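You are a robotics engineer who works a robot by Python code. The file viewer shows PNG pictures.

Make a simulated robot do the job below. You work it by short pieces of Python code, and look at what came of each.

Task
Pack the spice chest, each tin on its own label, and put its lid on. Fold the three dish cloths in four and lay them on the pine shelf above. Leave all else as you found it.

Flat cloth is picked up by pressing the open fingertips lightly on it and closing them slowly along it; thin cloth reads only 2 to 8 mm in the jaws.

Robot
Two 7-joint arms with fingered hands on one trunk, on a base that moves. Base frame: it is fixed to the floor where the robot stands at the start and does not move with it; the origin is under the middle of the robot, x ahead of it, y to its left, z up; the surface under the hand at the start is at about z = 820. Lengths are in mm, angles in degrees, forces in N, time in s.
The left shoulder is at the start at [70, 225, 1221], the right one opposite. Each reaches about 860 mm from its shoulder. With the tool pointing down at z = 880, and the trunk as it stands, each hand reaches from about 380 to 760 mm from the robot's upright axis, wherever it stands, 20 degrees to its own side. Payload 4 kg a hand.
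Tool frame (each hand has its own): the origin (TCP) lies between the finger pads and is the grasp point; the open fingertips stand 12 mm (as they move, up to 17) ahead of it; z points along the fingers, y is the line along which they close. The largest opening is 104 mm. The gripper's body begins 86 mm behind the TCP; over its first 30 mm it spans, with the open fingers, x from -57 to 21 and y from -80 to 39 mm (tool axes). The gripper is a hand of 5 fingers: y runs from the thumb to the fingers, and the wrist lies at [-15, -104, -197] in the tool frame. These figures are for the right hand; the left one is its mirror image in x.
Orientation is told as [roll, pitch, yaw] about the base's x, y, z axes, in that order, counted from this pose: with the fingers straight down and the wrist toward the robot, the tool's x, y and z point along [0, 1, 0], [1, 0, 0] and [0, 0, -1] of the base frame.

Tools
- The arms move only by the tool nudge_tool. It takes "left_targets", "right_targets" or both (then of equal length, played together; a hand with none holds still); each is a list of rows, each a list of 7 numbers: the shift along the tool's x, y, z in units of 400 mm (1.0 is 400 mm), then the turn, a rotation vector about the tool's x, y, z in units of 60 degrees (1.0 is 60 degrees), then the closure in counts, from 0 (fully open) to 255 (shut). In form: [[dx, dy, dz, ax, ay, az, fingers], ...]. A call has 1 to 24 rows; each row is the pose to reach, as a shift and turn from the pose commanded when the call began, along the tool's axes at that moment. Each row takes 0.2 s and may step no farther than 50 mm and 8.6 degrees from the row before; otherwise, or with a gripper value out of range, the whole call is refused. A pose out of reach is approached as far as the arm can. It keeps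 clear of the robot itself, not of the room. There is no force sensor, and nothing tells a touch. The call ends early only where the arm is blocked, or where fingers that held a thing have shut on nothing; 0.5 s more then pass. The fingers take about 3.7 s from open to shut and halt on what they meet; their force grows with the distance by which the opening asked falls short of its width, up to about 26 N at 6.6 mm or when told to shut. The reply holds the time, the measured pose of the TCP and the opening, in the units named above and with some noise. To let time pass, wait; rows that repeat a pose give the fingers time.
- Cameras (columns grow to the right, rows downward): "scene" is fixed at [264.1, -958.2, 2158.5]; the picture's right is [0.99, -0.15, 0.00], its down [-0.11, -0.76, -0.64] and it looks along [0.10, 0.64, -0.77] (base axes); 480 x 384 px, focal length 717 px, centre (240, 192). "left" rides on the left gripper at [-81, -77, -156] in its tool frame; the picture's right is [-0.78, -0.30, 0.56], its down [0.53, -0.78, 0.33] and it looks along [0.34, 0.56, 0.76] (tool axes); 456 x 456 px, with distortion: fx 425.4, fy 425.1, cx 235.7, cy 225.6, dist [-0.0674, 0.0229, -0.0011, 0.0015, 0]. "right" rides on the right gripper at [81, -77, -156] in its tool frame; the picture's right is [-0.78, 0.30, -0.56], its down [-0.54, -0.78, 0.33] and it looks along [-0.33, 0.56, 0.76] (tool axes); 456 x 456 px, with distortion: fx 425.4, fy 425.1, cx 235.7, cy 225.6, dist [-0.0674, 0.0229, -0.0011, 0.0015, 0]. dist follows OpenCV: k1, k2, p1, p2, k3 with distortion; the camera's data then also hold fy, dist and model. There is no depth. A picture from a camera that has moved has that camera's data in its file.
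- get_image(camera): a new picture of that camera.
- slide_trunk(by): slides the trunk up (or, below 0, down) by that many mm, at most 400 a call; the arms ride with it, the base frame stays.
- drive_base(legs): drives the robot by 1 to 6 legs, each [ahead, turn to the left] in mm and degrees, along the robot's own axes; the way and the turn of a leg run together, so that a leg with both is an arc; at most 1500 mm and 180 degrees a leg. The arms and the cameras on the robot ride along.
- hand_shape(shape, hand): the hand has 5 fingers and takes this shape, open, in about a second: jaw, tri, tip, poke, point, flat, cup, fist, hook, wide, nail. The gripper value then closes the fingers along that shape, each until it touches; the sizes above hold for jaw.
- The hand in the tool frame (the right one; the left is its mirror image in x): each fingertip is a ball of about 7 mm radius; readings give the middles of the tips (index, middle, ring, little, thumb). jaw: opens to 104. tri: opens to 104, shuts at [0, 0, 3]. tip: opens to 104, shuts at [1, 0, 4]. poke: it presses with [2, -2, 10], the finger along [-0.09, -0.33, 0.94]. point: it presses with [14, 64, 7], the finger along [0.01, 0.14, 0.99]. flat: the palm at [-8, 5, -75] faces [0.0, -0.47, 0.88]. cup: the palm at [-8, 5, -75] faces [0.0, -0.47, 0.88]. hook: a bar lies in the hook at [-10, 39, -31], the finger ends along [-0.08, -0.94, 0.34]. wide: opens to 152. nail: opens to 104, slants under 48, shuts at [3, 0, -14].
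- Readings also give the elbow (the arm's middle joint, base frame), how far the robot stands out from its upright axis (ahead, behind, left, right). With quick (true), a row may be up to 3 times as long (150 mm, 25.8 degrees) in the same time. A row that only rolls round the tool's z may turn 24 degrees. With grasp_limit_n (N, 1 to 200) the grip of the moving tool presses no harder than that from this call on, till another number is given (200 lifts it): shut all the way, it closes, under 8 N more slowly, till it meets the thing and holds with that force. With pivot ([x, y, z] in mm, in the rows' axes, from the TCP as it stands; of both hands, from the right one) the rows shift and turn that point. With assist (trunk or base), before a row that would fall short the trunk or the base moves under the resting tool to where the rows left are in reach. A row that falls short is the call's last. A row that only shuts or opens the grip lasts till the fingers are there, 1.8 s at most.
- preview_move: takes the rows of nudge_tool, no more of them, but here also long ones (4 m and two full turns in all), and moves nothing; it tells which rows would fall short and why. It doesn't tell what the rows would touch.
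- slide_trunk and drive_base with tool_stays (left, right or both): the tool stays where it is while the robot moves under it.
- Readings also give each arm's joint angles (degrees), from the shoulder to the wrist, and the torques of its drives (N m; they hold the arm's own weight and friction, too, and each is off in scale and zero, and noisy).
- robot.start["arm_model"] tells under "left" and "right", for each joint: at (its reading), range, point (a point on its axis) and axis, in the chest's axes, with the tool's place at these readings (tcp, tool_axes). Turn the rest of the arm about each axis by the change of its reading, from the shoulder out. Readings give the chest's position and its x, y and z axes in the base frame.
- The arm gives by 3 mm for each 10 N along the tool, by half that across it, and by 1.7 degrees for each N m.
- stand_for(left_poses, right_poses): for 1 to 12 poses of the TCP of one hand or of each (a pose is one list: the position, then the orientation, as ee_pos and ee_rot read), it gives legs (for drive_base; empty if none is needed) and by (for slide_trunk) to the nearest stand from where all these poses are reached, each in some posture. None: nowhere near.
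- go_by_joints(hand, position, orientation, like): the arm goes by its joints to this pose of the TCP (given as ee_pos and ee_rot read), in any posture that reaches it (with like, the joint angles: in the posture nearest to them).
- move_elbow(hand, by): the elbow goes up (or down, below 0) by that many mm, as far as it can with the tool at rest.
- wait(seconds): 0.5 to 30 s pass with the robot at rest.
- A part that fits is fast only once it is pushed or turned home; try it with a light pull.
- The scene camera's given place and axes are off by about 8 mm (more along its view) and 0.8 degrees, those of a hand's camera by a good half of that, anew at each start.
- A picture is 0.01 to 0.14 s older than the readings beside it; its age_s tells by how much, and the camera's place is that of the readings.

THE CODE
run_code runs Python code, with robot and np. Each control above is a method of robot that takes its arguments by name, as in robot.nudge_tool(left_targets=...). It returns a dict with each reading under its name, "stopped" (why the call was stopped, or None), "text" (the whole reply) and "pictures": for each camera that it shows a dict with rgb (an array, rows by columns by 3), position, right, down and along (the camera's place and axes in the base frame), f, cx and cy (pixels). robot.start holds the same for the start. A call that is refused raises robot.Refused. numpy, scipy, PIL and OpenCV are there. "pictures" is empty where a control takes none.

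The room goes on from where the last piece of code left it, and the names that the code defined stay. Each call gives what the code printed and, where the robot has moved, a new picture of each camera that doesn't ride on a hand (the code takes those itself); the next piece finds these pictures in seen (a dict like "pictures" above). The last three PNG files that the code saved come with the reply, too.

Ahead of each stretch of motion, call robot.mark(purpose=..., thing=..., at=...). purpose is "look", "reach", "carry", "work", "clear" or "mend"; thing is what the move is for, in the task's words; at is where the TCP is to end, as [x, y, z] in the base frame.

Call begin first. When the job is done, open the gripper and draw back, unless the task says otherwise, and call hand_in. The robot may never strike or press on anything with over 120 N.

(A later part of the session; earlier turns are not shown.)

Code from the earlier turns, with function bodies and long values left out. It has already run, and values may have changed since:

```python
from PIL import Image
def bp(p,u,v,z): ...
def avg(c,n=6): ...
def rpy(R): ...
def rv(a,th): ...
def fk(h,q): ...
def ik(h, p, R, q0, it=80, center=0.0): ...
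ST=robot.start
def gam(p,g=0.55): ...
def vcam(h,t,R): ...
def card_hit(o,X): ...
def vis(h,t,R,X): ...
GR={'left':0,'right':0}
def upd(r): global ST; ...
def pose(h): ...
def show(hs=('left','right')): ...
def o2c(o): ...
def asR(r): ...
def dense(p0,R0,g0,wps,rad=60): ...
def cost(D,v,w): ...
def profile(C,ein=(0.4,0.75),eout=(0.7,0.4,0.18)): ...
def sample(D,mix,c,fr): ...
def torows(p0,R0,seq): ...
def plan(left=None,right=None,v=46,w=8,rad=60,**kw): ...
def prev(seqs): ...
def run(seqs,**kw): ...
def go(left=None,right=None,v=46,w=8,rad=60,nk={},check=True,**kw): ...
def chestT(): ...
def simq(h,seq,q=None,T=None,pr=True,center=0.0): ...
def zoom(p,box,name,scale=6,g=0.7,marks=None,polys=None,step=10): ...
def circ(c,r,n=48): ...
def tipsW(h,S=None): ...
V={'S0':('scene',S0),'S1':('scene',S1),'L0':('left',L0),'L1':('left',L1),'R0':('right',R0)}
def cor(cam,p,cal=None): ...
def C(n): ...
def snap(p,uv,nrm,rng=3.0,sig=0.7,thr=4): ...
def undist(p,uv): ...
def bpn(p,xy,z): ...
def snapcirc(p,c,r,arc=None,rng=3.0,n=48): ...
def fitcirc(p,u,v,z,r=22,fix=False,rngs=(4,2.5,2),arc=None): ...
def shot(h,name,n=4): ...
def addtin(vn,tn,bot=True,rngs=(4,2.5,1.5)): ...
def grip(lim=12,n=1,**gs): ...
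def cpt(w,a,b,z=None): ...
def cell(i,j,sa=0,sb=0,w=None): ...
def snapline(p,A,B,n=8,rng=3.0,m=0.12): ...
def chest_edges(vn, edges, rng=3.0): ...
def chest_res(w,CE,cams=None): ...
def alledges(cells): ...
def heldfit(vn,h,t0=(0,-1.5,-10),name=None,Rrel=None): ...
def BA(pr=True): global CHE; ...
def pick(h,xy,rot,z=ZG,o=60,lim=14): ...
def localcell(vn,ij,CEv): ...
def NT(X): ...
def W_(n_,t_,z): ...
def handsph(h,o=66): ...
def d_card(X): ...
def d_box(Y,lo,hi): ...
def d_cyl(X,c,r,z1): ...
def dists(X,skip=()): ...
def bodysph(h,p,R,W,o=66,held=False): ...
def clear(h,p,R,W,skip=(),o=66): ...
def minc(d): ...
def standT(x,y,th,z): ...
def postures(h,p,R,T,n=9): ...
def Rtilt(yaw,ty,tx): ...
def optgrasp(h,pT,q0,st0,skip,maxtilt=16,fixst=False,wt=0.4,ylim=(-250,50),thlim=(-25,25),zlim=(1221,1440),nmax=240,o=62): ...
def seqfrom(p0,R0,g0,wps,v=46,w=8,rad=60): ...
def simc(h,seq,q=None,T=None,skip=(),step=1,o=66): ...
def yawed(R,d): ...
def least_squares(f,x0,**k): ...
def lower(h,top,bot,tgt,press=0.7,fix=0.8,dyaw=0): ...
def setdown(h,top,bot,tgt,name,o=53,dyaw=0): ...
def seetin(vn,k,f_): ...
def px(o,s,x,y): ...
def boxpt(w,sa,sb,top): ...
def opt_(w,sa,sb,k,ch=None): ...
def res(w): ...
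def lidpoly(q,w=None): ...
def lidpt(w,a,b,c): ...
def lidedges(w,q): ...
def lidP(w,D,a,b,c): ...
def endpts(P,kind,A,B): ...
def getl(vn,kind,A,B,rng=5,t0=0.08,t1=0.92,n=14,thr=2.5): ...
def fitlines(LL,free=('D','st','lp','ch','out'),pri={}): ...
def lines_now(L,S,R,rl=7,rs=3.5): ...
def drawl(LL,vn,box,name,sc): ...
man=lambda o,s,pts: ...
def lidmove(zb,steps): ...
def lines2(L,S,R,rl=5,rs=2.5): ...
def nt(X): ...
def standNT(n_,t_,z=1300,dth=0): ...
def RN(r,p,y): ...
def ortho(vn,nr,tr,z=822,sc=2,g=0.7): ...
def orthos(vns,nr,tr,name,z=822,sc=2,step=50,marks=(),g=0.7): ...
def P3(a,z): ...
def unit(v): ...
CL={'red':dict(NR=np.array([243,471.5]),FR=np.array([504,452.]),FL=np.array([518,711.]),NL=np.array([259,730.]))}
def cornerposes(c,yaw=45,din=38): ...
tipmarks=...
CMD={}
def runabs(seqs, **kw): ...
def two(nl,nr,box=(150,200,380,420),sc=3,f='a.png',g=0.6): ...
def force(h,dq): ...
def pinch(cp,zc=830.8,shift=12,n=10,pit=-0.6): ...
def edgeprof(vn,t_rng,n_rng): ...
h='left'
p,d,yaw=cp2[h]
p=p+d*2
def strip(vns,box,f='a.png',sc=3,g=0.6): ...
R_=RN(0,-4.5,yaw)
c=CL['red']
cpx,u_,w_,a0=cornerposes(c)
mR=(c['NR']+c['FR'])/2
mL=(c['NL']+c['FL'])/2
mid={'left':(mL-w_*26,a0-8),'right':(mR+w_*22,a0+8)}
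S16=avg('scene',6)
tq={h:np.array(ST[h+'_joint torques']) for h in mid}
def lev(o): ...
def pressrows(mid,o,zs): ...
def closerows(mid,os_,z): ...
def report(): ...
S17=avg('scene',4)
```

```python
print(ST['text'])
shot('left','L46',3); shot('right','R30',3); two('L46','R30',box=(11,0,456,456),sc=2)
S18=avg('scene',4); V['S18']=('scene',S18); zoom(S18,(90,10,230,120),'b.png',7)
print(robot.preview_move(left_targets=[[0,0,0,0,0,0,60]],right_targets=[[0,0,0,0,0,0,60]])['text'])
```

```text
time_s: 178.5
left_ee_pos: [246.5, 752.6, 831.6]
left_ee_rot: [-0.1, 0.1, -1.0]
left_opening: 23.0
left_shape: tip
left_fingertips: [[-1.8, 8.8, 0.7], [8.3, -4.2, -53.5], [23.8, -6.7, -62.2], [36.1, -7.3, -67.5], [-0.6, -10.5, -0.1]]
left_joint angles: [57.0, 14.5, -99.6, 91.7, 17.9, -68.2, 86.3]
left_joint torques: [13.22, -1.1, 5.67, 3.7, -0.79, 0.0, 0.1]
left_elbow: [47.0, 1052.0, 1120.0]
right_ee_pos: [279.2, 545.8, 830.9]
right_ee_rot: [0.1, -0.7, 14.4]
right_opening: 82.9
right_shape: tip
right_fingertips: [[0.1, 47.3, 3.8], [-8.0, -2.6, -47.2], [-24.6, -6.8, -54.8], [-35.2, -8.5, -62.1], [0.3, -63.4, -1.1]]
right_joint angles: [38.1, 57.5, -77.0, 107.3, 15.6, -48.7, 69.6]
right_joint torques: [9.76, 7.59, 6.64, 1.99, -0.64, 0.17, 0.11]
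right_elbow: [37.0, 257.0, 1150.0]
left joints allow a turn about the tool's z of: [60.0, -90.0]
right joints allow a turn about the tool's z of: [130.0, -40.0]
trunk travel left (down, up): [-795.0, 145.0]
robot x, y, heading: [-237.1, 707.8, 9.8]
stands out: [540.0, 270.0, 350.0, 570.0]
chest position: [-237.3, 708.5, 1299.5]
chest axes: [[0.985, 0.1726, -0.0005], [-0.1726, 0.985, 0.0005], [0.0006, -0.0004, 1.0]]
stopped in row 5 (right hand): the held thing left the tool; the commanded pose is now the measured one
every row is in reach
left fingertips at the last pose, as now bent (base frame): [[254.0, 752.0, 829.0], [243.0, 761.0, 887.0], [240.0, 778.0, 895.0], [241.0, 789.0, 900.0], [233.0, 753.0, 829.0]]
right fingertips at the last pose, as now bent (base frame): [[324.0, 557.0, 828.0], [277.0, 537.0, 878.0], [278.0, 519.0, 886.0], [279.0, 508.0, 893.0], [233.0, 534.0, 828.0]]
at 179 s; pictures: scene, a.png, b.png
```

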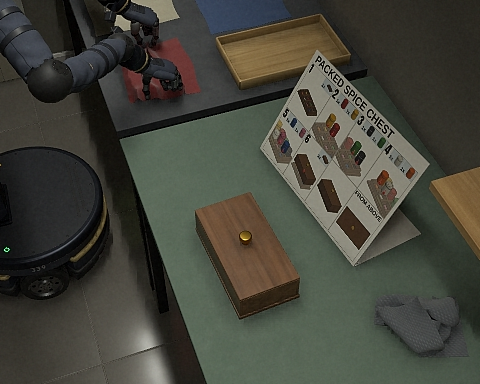

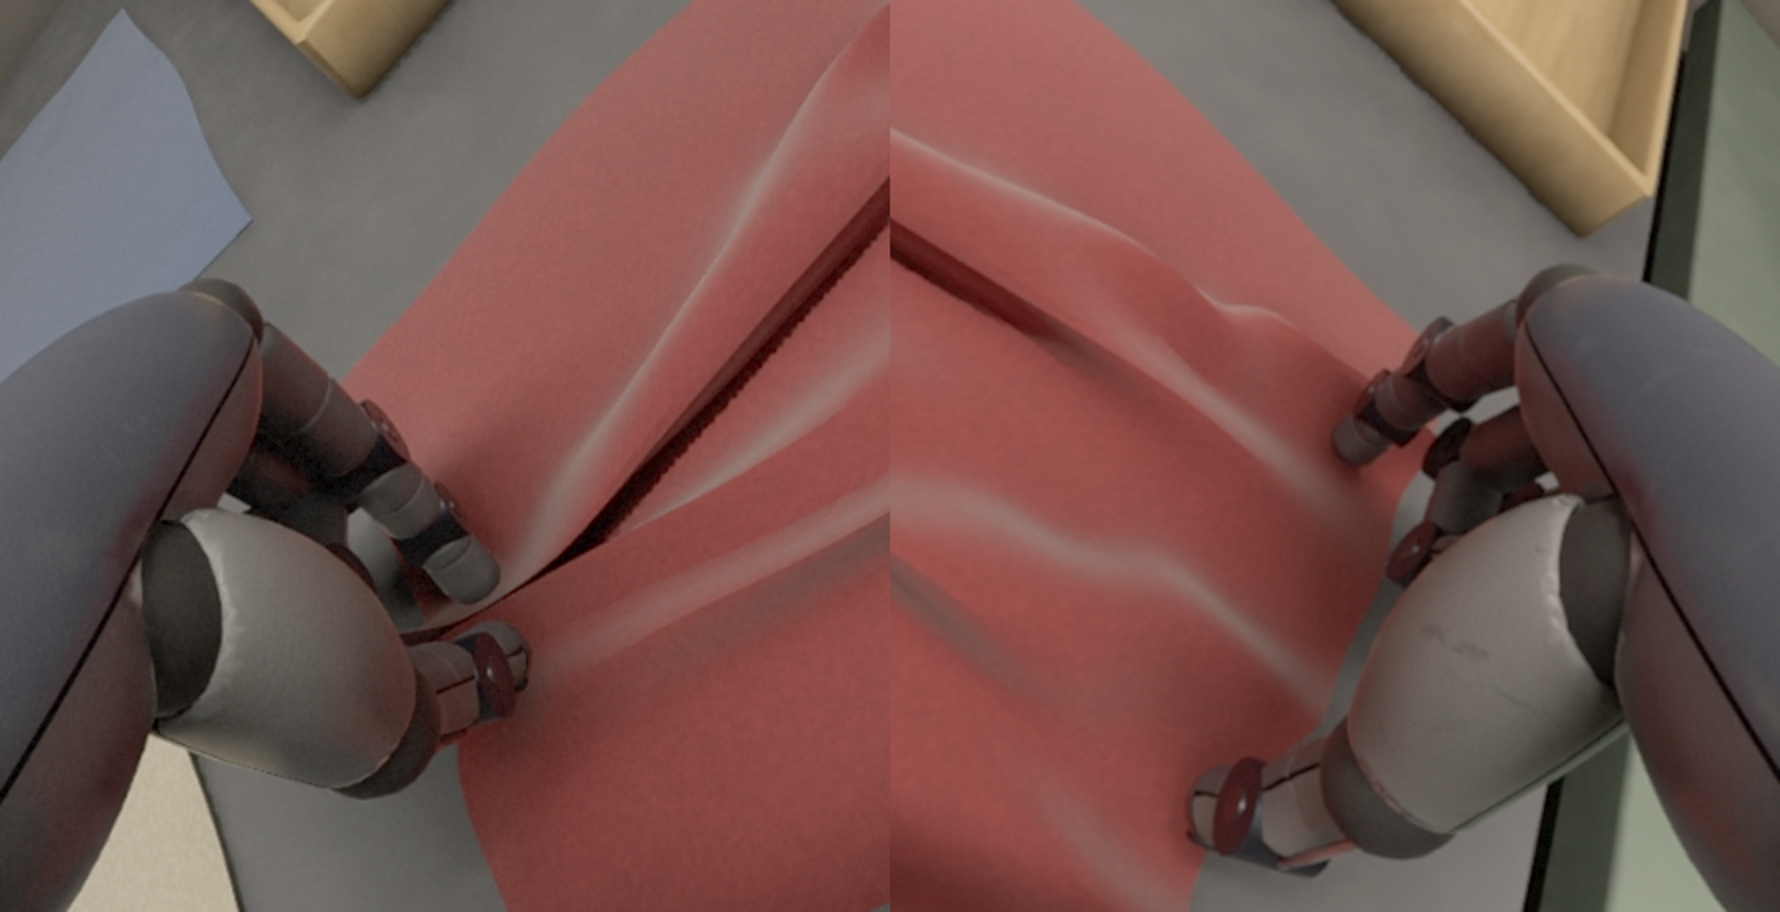

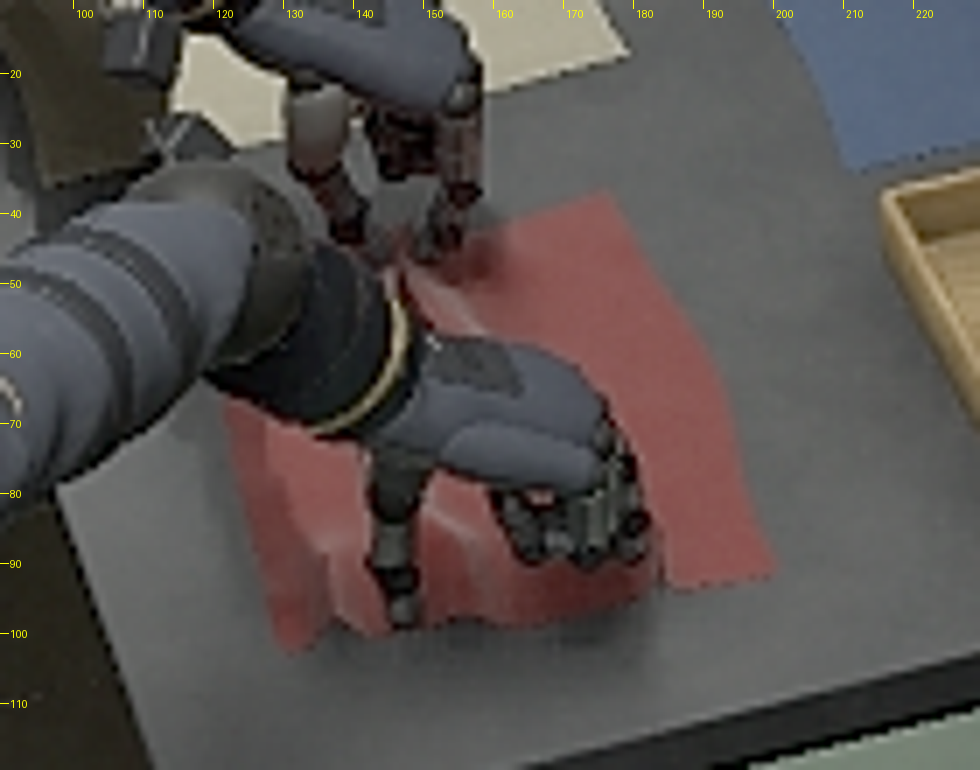

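```python
CMD.clear(); GR.update(left=o2c(23),right=o2c(83))
NRn=nt(bp(C('S18'),130.5,103,822)); print(NRn,nt(bp(C('S18'),200.5,91,822)),nt(bp(C('S18'),176.5,36.5,822)))
robot.mark(purpose='mend',thing='red dish cloth',at=W_(325,700,870).round().tolist())
pl_,pr_=pose('left')[0],pose('right')[0]
s=plan(left=[(pl_+[0,0,6],None,o2c(32),3),(pl_+[0,0,40],None,o2c(42),15),(W_(325,700,872),RN(0,-8,-30),o2c(42))],right=[(pr_+[0,0,40],None,o2c(70),15),(W_(305,497,872),RN(0,-8,25),o2c(42))],v=25)
print(prev(s)); run(s); show(); print(ST['left_fingertips'],ST['right_fingertips'])
shot('left','L47'); shot('right','R31'); two('L47','R31',box=(11,0,456,456),sc=2)
orthos(['L47','R31'],(220,520),(430,760),'b.png',sc=2,marks=NT(np.vstack([tipsW('left')[[0,4]],tipsW('right')[[0,4]]]))[:,:2])
```

```text
[280.18986846 478.95551946] [475.07941754 461.15774016] [480.67905597 717.25603407]
every row is in reach
left [186.7, 748.2, 872.1] [-0.1, -8.1, -19.3] open 40.3 q [59, 24, -105, 111, 6, -64, 83] elb [29.0, 1103.0, 1135.0]
right [205.5, 545.2, 872.3] [-0.2, -8.0, 35.6] open 40.9 q [32, 72, -78, 122, 5, -33, 64] elb [-10.0, 209.0, 1198.0]
base [-237.2, 707.8, 9.8] chest [-237.9, 708.8, 1300.1] t 181.9
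[[0.1, 29.0, 4.0], [8.6, -3.7, -46.8], [25.2, -7.5, -55.7], [36.2, -7.9, -61.1], [0.5, -28.9, 3.1]] [[0.1, 27.8, 4.4], [-8.5, -3.7, -47.0], [-24.6, -6.8, -54.8], [-35.2, -8.5, -62.1], [-0.3, -29.0, 2.5]]
at 182 s; pictures: scene, a.png, b.png
```

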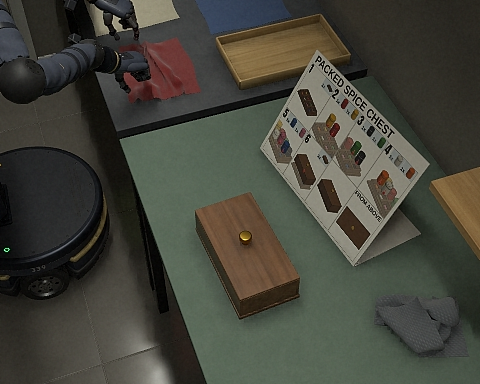

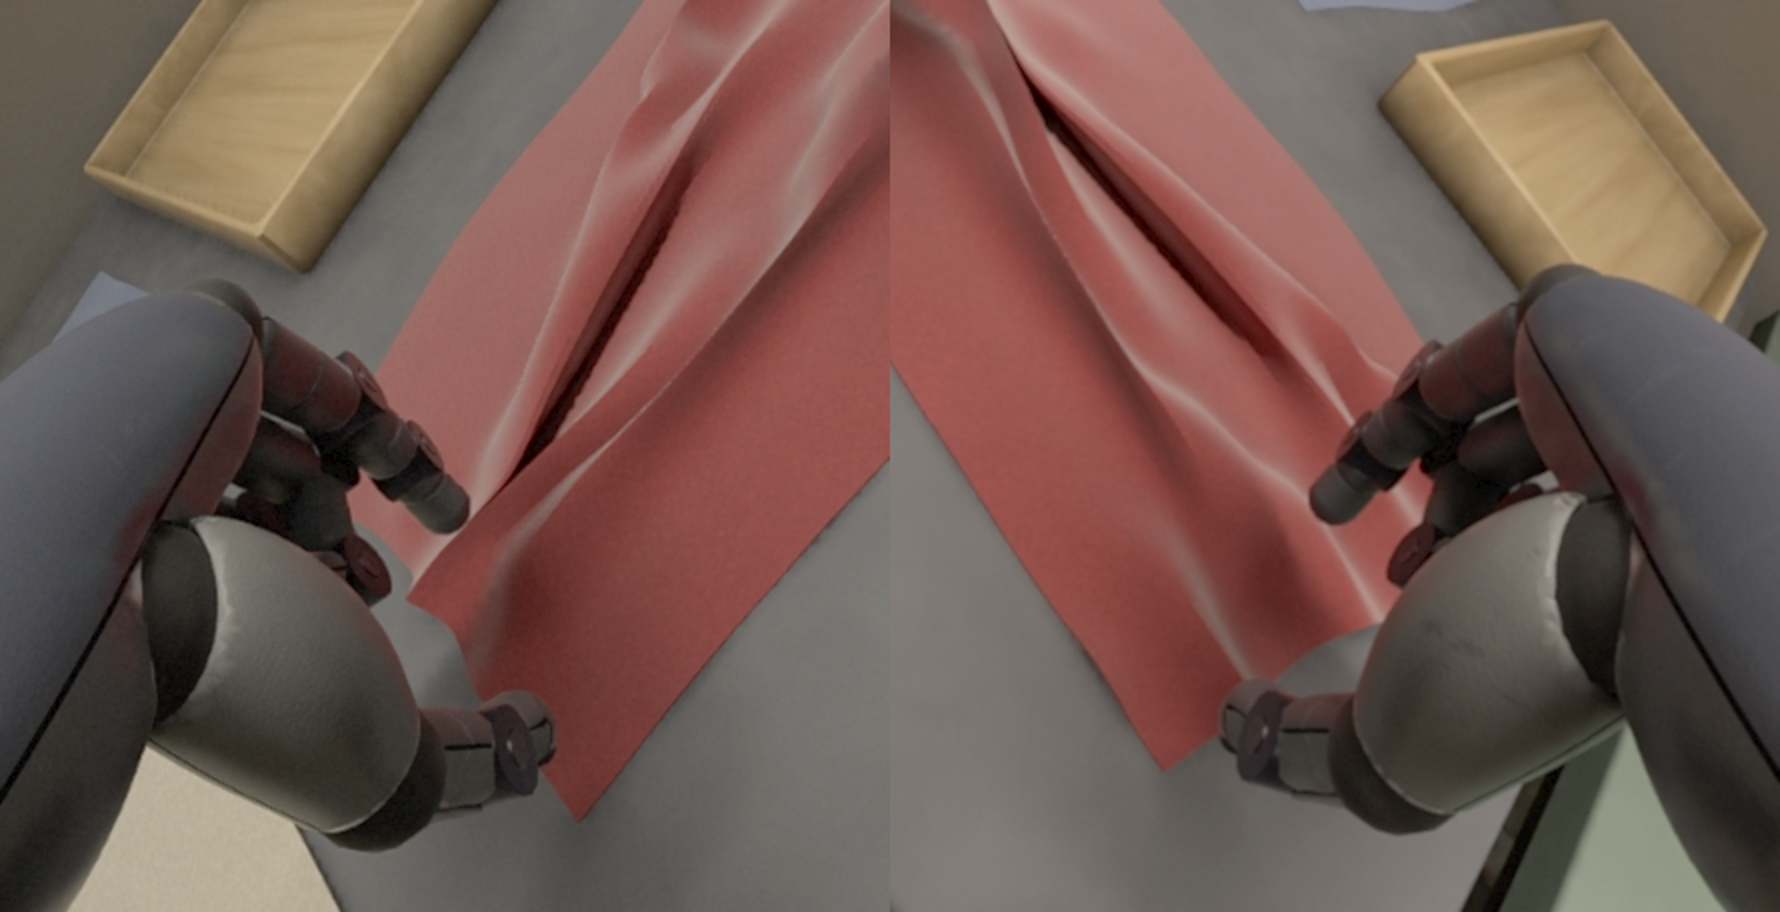

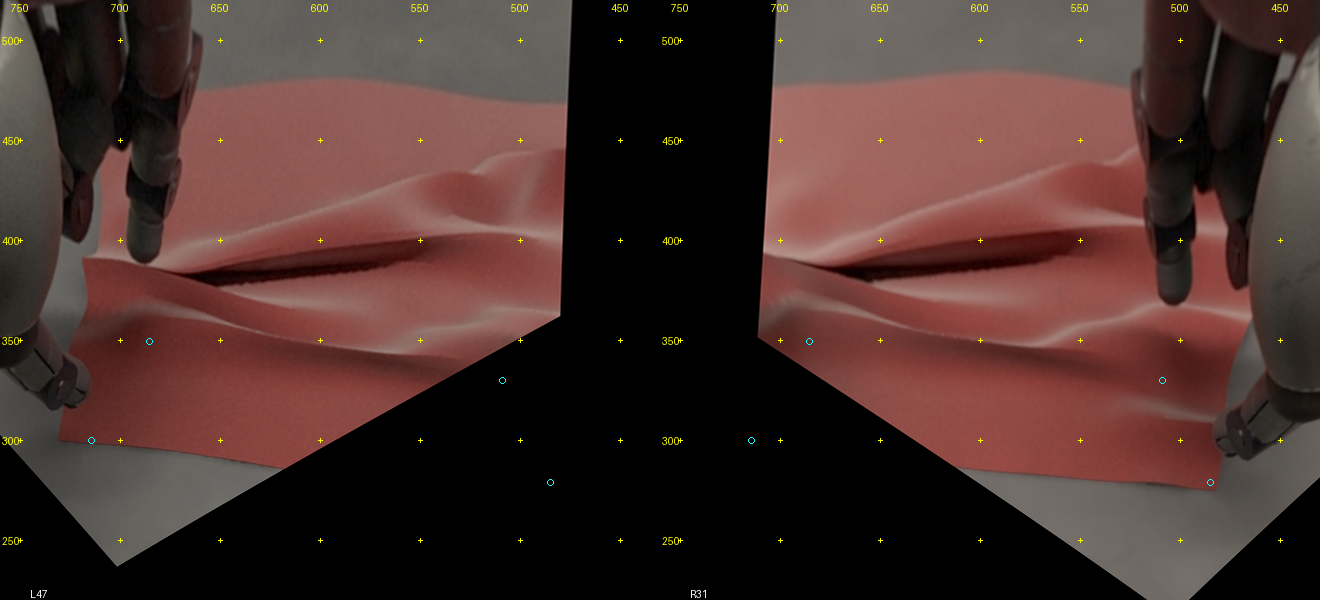

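```python
import inspect
show()
```

```text
left [186.7, 748.2, 872.1] [-0.1, -8.1, -19.3] open 40.3 q [59, 24, -105, 111, 6, -64, 83] elb [29.0, 1103.0, 1135.0]
right [205.5, 545.2, 872.3] [-0.2, -8.0, 35.6] open 40.9 q [32, 72, -78, 122, 5, -33, 64] elb [-10.0, 209.0, 1198.0]
base [-237.2, 707.8, 9.8] chest [-237.9, 708.8, 1300.1] t 181.9
at 182 s; pictures: none, as the robot has not moved
```

```python
shot('left','L48',6); shot('right','R32',6); shot('scene','S19',6)
im=np.hstack([gam(V['L48'][1],0.7)['rgb'],gam(V['R32'][1],0.7)['rgb']]); Image.fromarray(im).resize((im.shape[1]*2,im.shape[0]*2),Image.BICUBIC).save('a.png')
Image.fromarray(gam(V['S19'][1],0.8)['rgb']).resize((1200,960),Image.BICUBIC).save('b.png')
orthos(['L48','R32'],(230,560),(420,790),'c.png',sc=2)
print(ST['left_fingertips'],ST['right_fingertips'])
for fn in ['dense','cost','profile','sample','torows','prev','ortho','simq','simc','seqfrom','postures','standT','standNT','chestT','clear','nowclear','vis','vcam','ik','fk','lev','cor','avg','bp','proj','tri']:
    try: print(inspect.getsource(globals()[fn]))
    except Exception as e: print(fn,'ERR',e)
```

```text
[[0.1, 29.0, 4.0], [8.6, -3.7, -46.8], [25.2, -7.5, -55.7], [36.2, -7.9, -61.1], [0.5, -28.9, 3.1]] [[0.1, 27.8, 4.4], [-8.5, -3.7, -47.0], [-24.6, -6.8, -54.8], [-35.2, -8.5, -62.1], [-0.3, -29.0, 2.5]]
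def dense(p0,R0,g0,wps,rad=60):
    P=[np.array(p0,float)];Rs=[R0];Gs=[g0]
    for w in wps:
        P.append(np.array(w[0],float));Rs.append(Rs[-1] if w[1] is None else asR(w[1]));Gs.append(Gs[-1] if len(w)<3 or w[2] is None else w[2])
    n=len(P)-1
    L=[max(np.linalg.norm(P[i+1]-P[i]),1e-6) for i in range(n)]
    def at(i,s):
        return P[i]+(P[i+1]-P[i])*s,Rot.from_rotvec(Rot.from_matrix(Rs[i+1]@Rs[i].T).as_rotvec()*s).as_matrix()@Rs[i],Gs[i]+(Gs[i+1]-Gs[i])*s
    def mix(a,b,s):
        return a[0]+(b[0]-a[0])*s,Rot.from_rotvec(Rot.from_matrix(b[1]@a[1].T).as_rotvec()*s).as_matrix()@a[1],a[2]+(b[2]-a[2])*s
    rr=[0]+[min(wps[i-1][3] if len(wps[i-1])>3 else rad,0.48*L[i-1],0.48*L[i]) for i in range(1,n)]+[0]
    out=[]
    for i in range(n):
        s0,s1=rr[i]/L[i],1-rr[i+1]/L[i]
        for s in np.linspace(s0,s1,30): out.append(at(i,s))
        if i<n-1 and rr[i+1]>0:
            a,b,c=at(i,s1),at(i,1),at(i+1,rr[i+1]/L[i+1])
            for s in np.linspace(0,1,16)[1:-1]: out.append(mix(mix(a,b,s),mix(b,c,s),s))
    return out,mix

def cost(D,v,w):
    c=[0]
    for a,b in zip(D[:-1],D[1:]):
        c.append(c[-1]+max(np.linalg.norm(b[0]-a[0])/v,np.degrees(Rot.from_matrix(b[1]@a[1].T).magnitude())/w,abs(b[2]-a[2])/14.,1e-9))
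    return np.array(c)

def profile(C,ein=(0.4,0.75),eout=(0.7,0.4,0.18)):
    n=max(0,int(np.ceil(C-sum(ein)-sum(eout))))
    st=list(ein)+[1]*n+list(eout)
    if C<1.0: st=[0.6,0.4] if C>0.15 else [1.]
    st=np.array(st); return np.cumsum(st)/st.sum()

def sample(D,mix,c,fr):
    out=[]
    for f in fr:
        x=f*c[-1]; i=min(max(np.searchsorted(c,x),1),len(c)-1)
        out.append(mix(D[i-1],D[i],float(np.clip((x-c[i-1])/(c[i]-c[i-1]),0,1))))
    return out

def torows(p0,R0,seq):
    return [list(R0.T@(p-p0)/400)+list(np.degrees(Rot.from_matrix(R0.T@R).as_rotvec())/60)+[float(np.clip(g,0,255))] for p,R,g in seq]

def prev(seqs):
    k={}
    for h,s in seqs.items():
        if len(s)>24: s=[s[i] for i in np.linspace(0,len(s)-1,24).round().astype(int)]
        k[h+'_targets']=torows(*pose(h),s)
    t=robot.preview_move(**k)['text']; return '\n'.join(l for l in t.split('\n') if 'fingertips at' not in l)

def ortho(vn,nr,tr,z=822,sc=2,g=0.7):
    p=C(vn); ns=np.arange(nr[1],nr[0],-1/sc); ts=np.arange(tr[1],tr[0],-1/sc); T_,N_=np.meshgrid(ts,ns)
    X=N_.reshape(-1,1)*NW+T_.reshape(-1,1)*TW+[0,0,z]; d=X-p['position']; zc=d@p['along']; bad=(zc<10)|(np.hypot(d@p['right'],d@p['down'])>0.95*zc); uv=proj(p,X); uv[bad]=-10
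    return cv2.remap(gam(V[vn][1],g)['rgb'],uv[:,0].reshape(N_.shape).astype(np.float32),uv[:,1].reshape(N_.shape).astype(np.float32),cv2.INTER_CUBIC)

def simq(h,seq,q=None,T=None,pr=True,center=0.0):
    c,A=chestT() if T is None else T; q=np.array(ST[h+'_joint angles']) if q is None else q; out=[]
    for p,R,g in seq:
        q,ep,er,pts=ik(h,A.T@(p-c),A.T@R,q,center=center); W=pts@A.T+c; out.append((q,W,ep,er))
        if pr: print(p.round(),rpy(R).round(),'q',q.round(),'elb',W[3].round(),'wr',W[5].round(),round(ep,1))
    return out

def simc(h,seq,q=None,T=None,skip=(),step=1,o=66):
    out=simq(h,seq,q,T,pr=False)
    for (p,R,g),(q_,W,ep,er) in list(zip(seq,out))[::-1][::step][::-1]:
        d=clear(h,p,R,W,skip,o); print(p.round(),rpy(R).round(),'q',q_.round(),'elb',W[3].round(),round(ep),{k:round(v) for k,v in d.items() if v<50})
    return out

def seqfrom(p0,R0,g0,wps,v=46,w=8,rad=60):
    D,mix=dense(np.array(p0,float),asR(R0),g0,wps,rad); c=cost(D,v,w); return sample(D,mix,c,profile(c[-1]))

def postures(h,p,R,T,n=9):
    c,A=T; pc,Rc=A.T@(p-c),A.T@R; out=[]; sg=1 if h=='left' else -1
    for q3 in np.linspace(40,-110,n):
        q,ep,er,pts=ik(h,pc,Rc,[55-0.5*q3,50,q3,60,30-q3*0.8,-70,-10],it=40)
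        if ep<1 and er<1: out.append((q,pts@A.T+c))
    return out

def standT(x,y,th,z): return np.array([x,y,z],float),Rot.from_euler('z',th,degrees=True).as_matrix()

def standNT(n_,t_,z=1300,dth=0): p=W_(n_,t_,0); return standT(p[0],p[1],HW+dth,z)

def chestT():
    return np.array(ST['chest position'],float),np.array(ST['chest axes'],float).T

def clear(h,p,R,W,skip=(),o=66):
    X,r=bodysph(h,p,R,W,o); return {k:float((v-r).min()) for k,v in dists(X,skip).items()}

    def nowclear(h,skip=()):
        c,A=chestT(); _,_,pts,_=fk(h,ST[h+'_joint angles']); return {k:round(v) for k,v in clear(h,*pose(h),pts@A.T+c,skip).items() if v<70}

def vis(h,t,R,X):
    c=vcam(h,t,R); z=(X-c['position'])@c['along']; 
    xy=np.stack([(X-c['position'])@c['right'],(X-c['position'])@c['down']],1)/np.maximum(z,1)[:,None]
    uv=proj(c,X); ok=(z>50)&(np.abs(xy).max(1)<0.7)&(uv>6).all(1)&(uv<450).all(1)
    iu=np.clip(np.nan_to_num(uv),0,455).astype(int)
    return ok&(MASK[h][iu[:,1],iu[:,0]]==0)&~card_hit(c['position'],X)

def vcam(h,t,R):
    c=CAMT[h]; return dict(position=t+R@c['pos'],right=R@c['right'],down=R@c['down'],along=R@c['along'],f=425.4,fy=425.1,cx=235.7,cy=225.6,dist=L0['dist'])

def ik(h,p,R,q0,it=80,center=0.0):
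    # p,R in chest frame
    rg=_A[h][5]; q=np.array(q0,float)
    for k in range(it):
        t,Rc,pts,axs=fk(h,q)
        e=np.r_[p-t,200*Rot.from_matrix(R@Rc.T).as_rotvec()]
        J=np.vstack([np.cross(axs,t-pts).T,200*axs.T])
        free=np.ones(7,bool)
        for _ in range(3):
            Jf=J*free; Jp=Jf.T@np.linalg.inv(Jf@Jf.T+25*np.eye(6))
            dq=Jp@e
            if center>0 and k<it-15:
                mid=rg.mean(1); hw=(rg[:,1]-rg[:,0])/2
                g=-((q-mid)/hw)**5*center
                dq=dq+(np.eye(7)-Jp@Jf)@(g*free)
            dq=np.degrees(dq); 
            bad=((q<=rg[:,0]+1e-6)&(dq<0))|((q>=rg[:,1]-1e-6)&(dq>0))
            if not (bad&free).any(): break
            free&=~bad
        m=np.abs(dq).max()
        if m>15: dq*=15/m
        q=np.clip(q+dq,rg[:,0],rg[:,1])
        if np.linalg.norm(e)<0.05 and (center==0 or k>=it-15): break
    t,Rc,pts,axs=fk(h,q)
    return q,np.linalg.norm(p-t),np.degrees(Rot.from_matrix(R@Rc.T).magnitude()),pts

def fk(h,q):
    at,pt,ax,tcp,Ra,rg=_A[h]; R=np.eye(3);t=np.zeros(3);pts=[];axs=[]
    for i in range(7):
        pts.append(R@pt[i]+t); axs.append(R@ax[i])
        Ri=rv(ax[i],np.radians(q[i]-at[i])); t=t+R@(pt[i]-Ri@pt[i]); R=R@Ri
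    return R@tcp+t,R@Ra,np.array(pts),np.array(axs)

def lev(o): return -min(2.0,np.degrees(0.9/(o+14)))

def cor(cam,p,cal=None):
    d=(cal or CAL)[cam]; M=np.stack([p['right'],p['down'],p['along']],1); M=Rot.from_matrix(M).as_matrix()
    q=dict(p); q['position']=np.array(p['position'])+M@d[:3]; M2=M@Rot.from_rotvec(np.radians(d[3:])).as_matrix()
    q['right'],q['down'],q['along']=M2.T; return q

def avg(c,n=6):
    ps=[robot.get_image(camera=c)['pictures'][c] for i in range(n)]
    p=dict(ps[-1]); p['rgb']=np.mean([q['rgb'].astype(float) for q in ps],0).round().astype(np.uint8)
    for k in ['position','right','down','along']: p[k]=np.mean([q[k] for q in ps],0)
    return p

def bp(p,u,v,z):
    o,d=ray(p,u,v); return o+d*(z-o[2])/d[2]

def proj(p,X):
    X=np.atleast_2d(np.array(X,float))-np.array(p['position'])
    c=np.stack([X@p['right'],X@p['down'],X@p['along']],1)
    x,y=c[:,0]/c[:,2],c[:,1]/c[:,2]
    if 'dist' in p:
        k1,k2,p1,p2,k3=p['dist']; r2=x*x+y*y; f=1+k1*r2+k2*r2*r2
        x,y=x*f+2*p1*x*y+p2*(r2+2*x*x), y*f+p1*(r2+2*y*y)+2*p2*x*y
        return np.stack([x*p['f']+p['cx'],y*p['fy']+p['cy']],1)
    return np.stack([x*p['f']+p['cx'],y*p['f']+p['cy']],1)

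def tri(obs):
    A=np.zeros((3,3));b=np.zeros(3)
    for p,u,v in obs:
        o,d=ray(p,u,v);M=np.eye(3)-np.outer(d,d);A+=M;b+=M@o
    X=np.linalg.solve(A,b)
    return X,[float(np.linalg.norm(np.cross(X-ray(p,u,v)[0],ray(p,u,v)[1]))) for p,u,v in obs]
at 182 s; pictures: a.png, b.png, c.png
```

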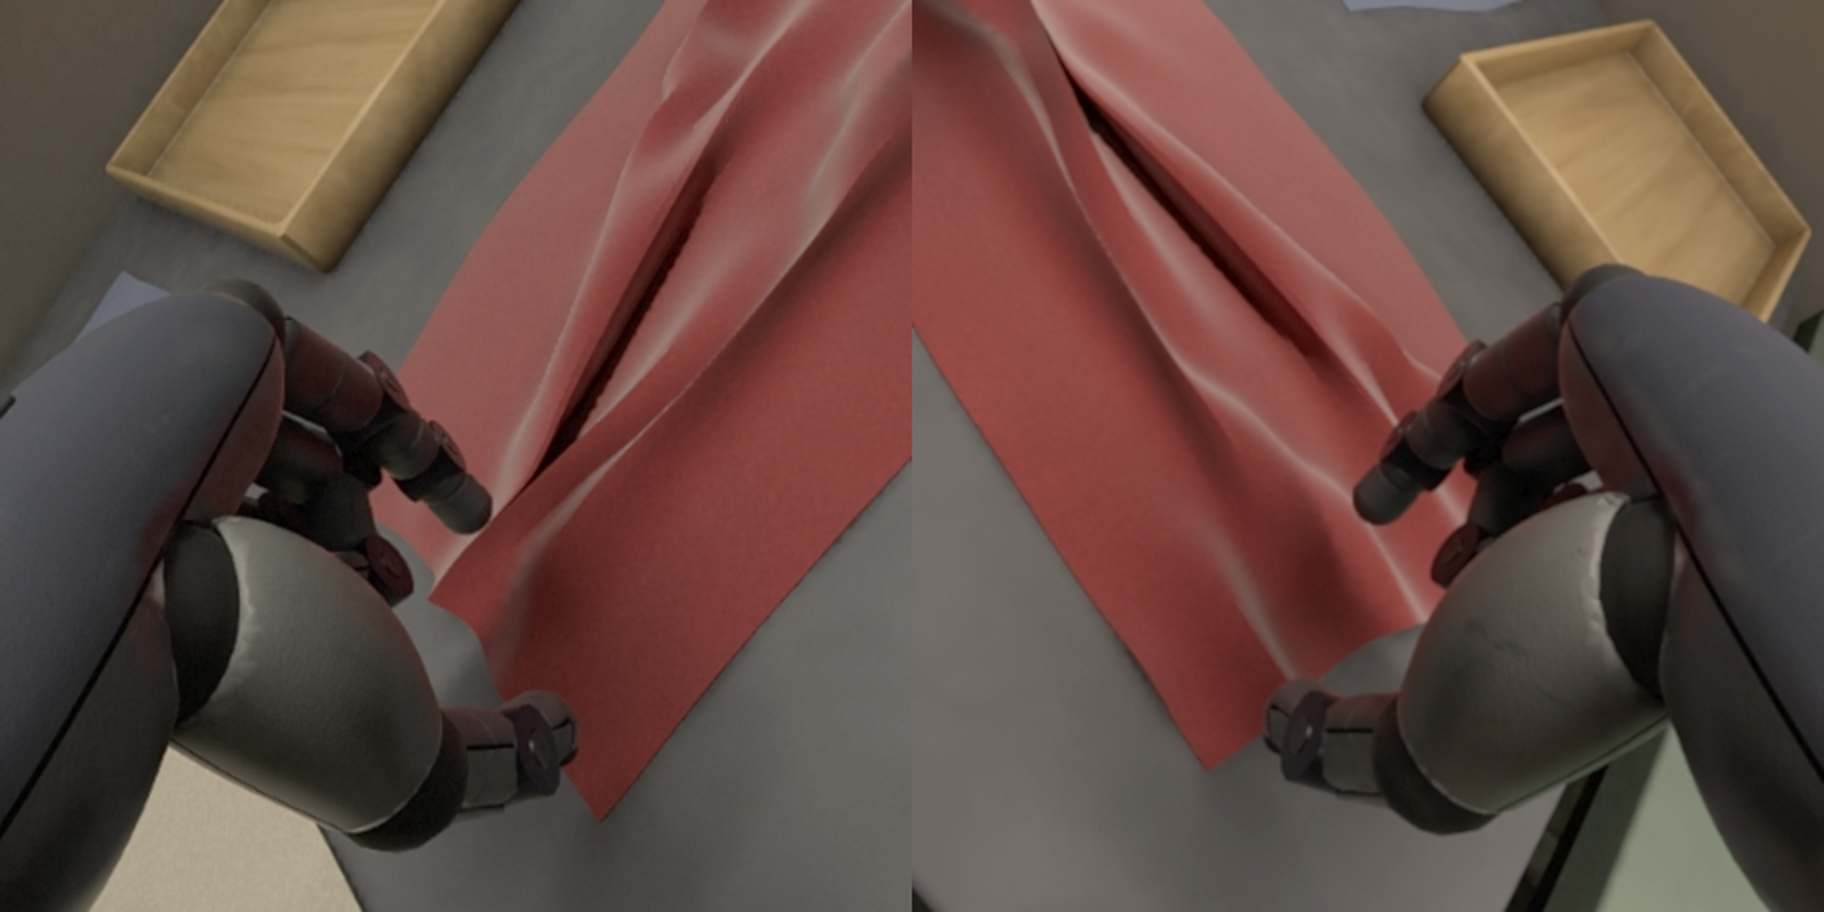

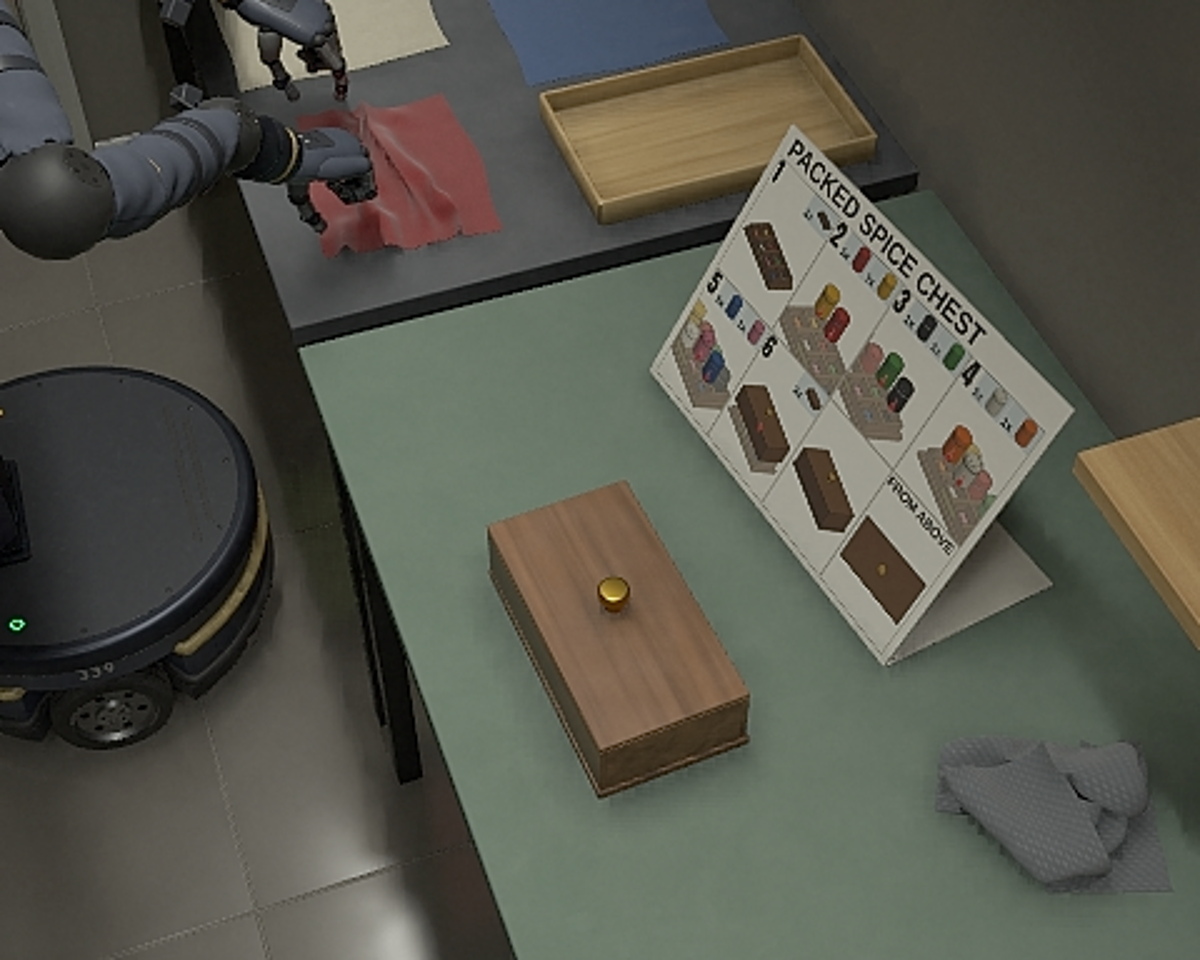

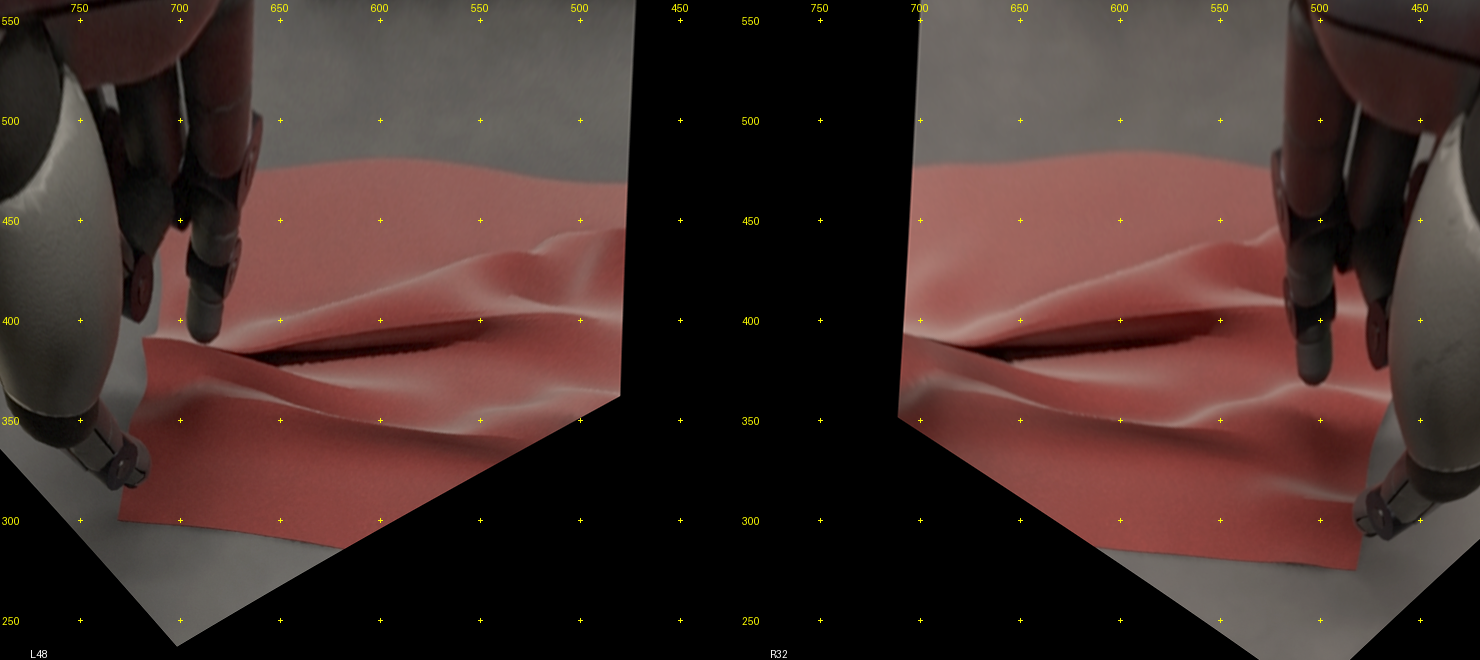

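```python
def dirn(yaw): return np.array([np.cos(np.radians(yaw)),np.sin(np.radians(yaw))])
def thp(th,z,yaw,o,pitch=-8,roll=0):
    # TCP pose with the thumb centre at th (n,t), height z
    R=RN(roll,pitch,yaw); d=o+15+2.5*min(1,o/30)
    return (P3(th,z)-R@np.array([0,-d/2,2.8]),R,o2c(o))
TH={'left':(np.array([309.,719.]),-45),'right':(np.array([284.,490.]),42)}
wp={h:[thp(p,836,y,40)] for h,(p,y) in TH.items()}
s=plan(left=wp['left'],right=wp['right'],v=25,w=6)
print(prev(s))
for h in s: simq(h,s[h][-1:])
robot.mark(purpose='reach',thing='red dish cloth',at=[round(float(x)) for x in thp(TH['right'][0],826,42,40)[0]])
r=run(s); CMD.clear(); show()
tq={h:np.array(ST[h+'_joint torques']) for h in TH}
for h in TH: print(h,NT(tipsW(h)[[0,4]]).round(1).tolist())
r=runabs({h:[thp(p,z,y,40) for z in (831,828,826.5,825.8)] for h,(p,y) in TH.items()})
report()
for h in TH: print(h,NT(tipsW(h)[[0,4]]).round(1).tolist(),CMD[h][0].round(1))
shot('left','L49',3); shot('right','R33',3); two('L49','R33',box=(130,180,400,456),sc=3)
```

```text
every row is in reach
[192. 749. 843.] [  0.  -8. -34.] q [  61.   26. -110.  105.    7.  -45.   74.] elb [  31. 1113. 1148.] wr [  92.  834. 1024.] 0.0
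[204. 557. 843.] [-0. -8. 53.] q [ 44.  69. -91. 113.  19. -16.  41.] elb [  15.  219. 1201.] wr [ 137.  444. 1024.] 0.0
left [192.1, 749.6, 842.8] [0.1, -8.1, -33.9] open 40.3 q [62, 26, -110, 105, 7, -45, 75] elb [32.0, 1113.0, 1148.0]
right [204.0, 557.6, 842.8] [0.0, -8.3, 52.9] open 41.2 q [43, 69, -91, 113, 19, -15, 42] elb [14.0, 219.0, 1200.0]
base [-237.2, 707.8, 9.8] chest [-237.9, 709.0, 1299.4] t 183.3
left [[349.4, 681.8, 842.9], [310.0, 719.4, 836.2]]
right [[325.4, 527.8, 842.4], [285.2, 490.5, 836.3]]
left [190.5, 747.5, 836.0] 39.5 [0.9, 26.7, 3.7] [0.6, -28.5, 2.7] [-1.8  2.4  7. ]
right [203.1, 556.5, 836.5] 39.8 [0.2, 27.0, 4.3] [-1.3, -27.9, 2.5] [ 1.  -1.6  7.6]
left [[347.3, 679.8, 836.0], [308.5, 718.6, 829.4]] [191.5 748.5 832.6]
right [[324.2, 526.9, 835.9], [284.7, 489.1, 830.3]] [203.8 557.  832.6]
at 185 s; pictures: scene, a.png
```

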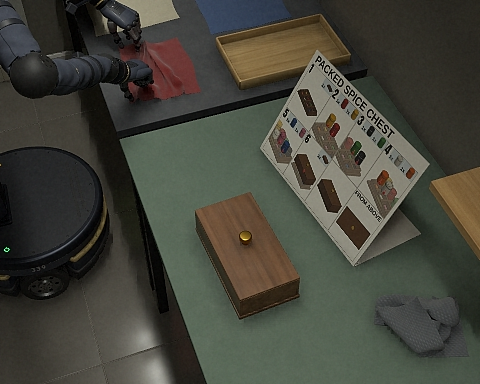

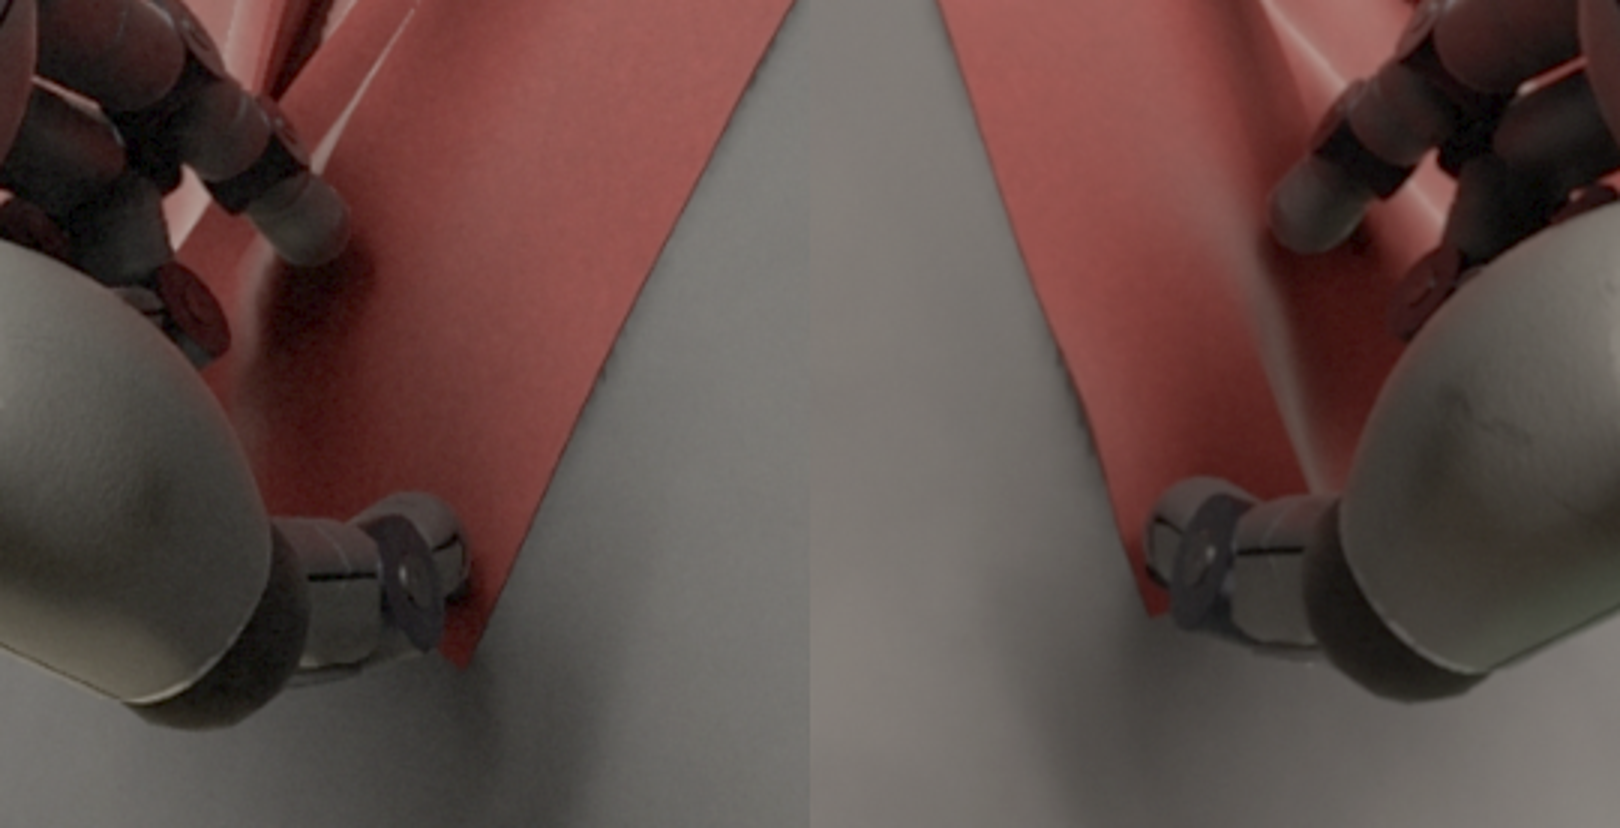

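```python
robot.mark(purpose='work',thing='red dish cloth',at=[215,570,835])
ZT={'left':828.0,'right':828.8}
r=runabs({h:[thp(p+dirn(y)*dr,ZT[h],y,40-dr) for dr in (0,5,10,15)] for h,(p,y) in TH.items()})
report()
for h in TH: print(h,NT(tipsW(h)[[0,4]]).round(1).tolist(),CMD[h][0].round(1))
shot('left','L50',3); shot('right','R34',3); two('L50','R34',box=(130,180,400,456),sc=3)
```

```text
left [197.5, 743.4, 834.1] 21.8 [0.3, 18.5, 4.0] [-1.4, -17.4, 2.3] [-0.4  0.5  1.7]
right [208.0, 562.8, 834.9] 26.3 [-0.3, 18.7, 4.4] [0.7, -19.0, 2.1] [ 0.2 -0.4  0.7]
left [[347.3, 679.8, 832.7], [320.9, 704.0, 829.4]] [197.6 744.4 833.7]
right [[324.5, 526.3, 833.1], [295.9, 501.8, 830.2]] [208.2 562.9 834.5]
at 186 s; pictures: scene, a.png
```

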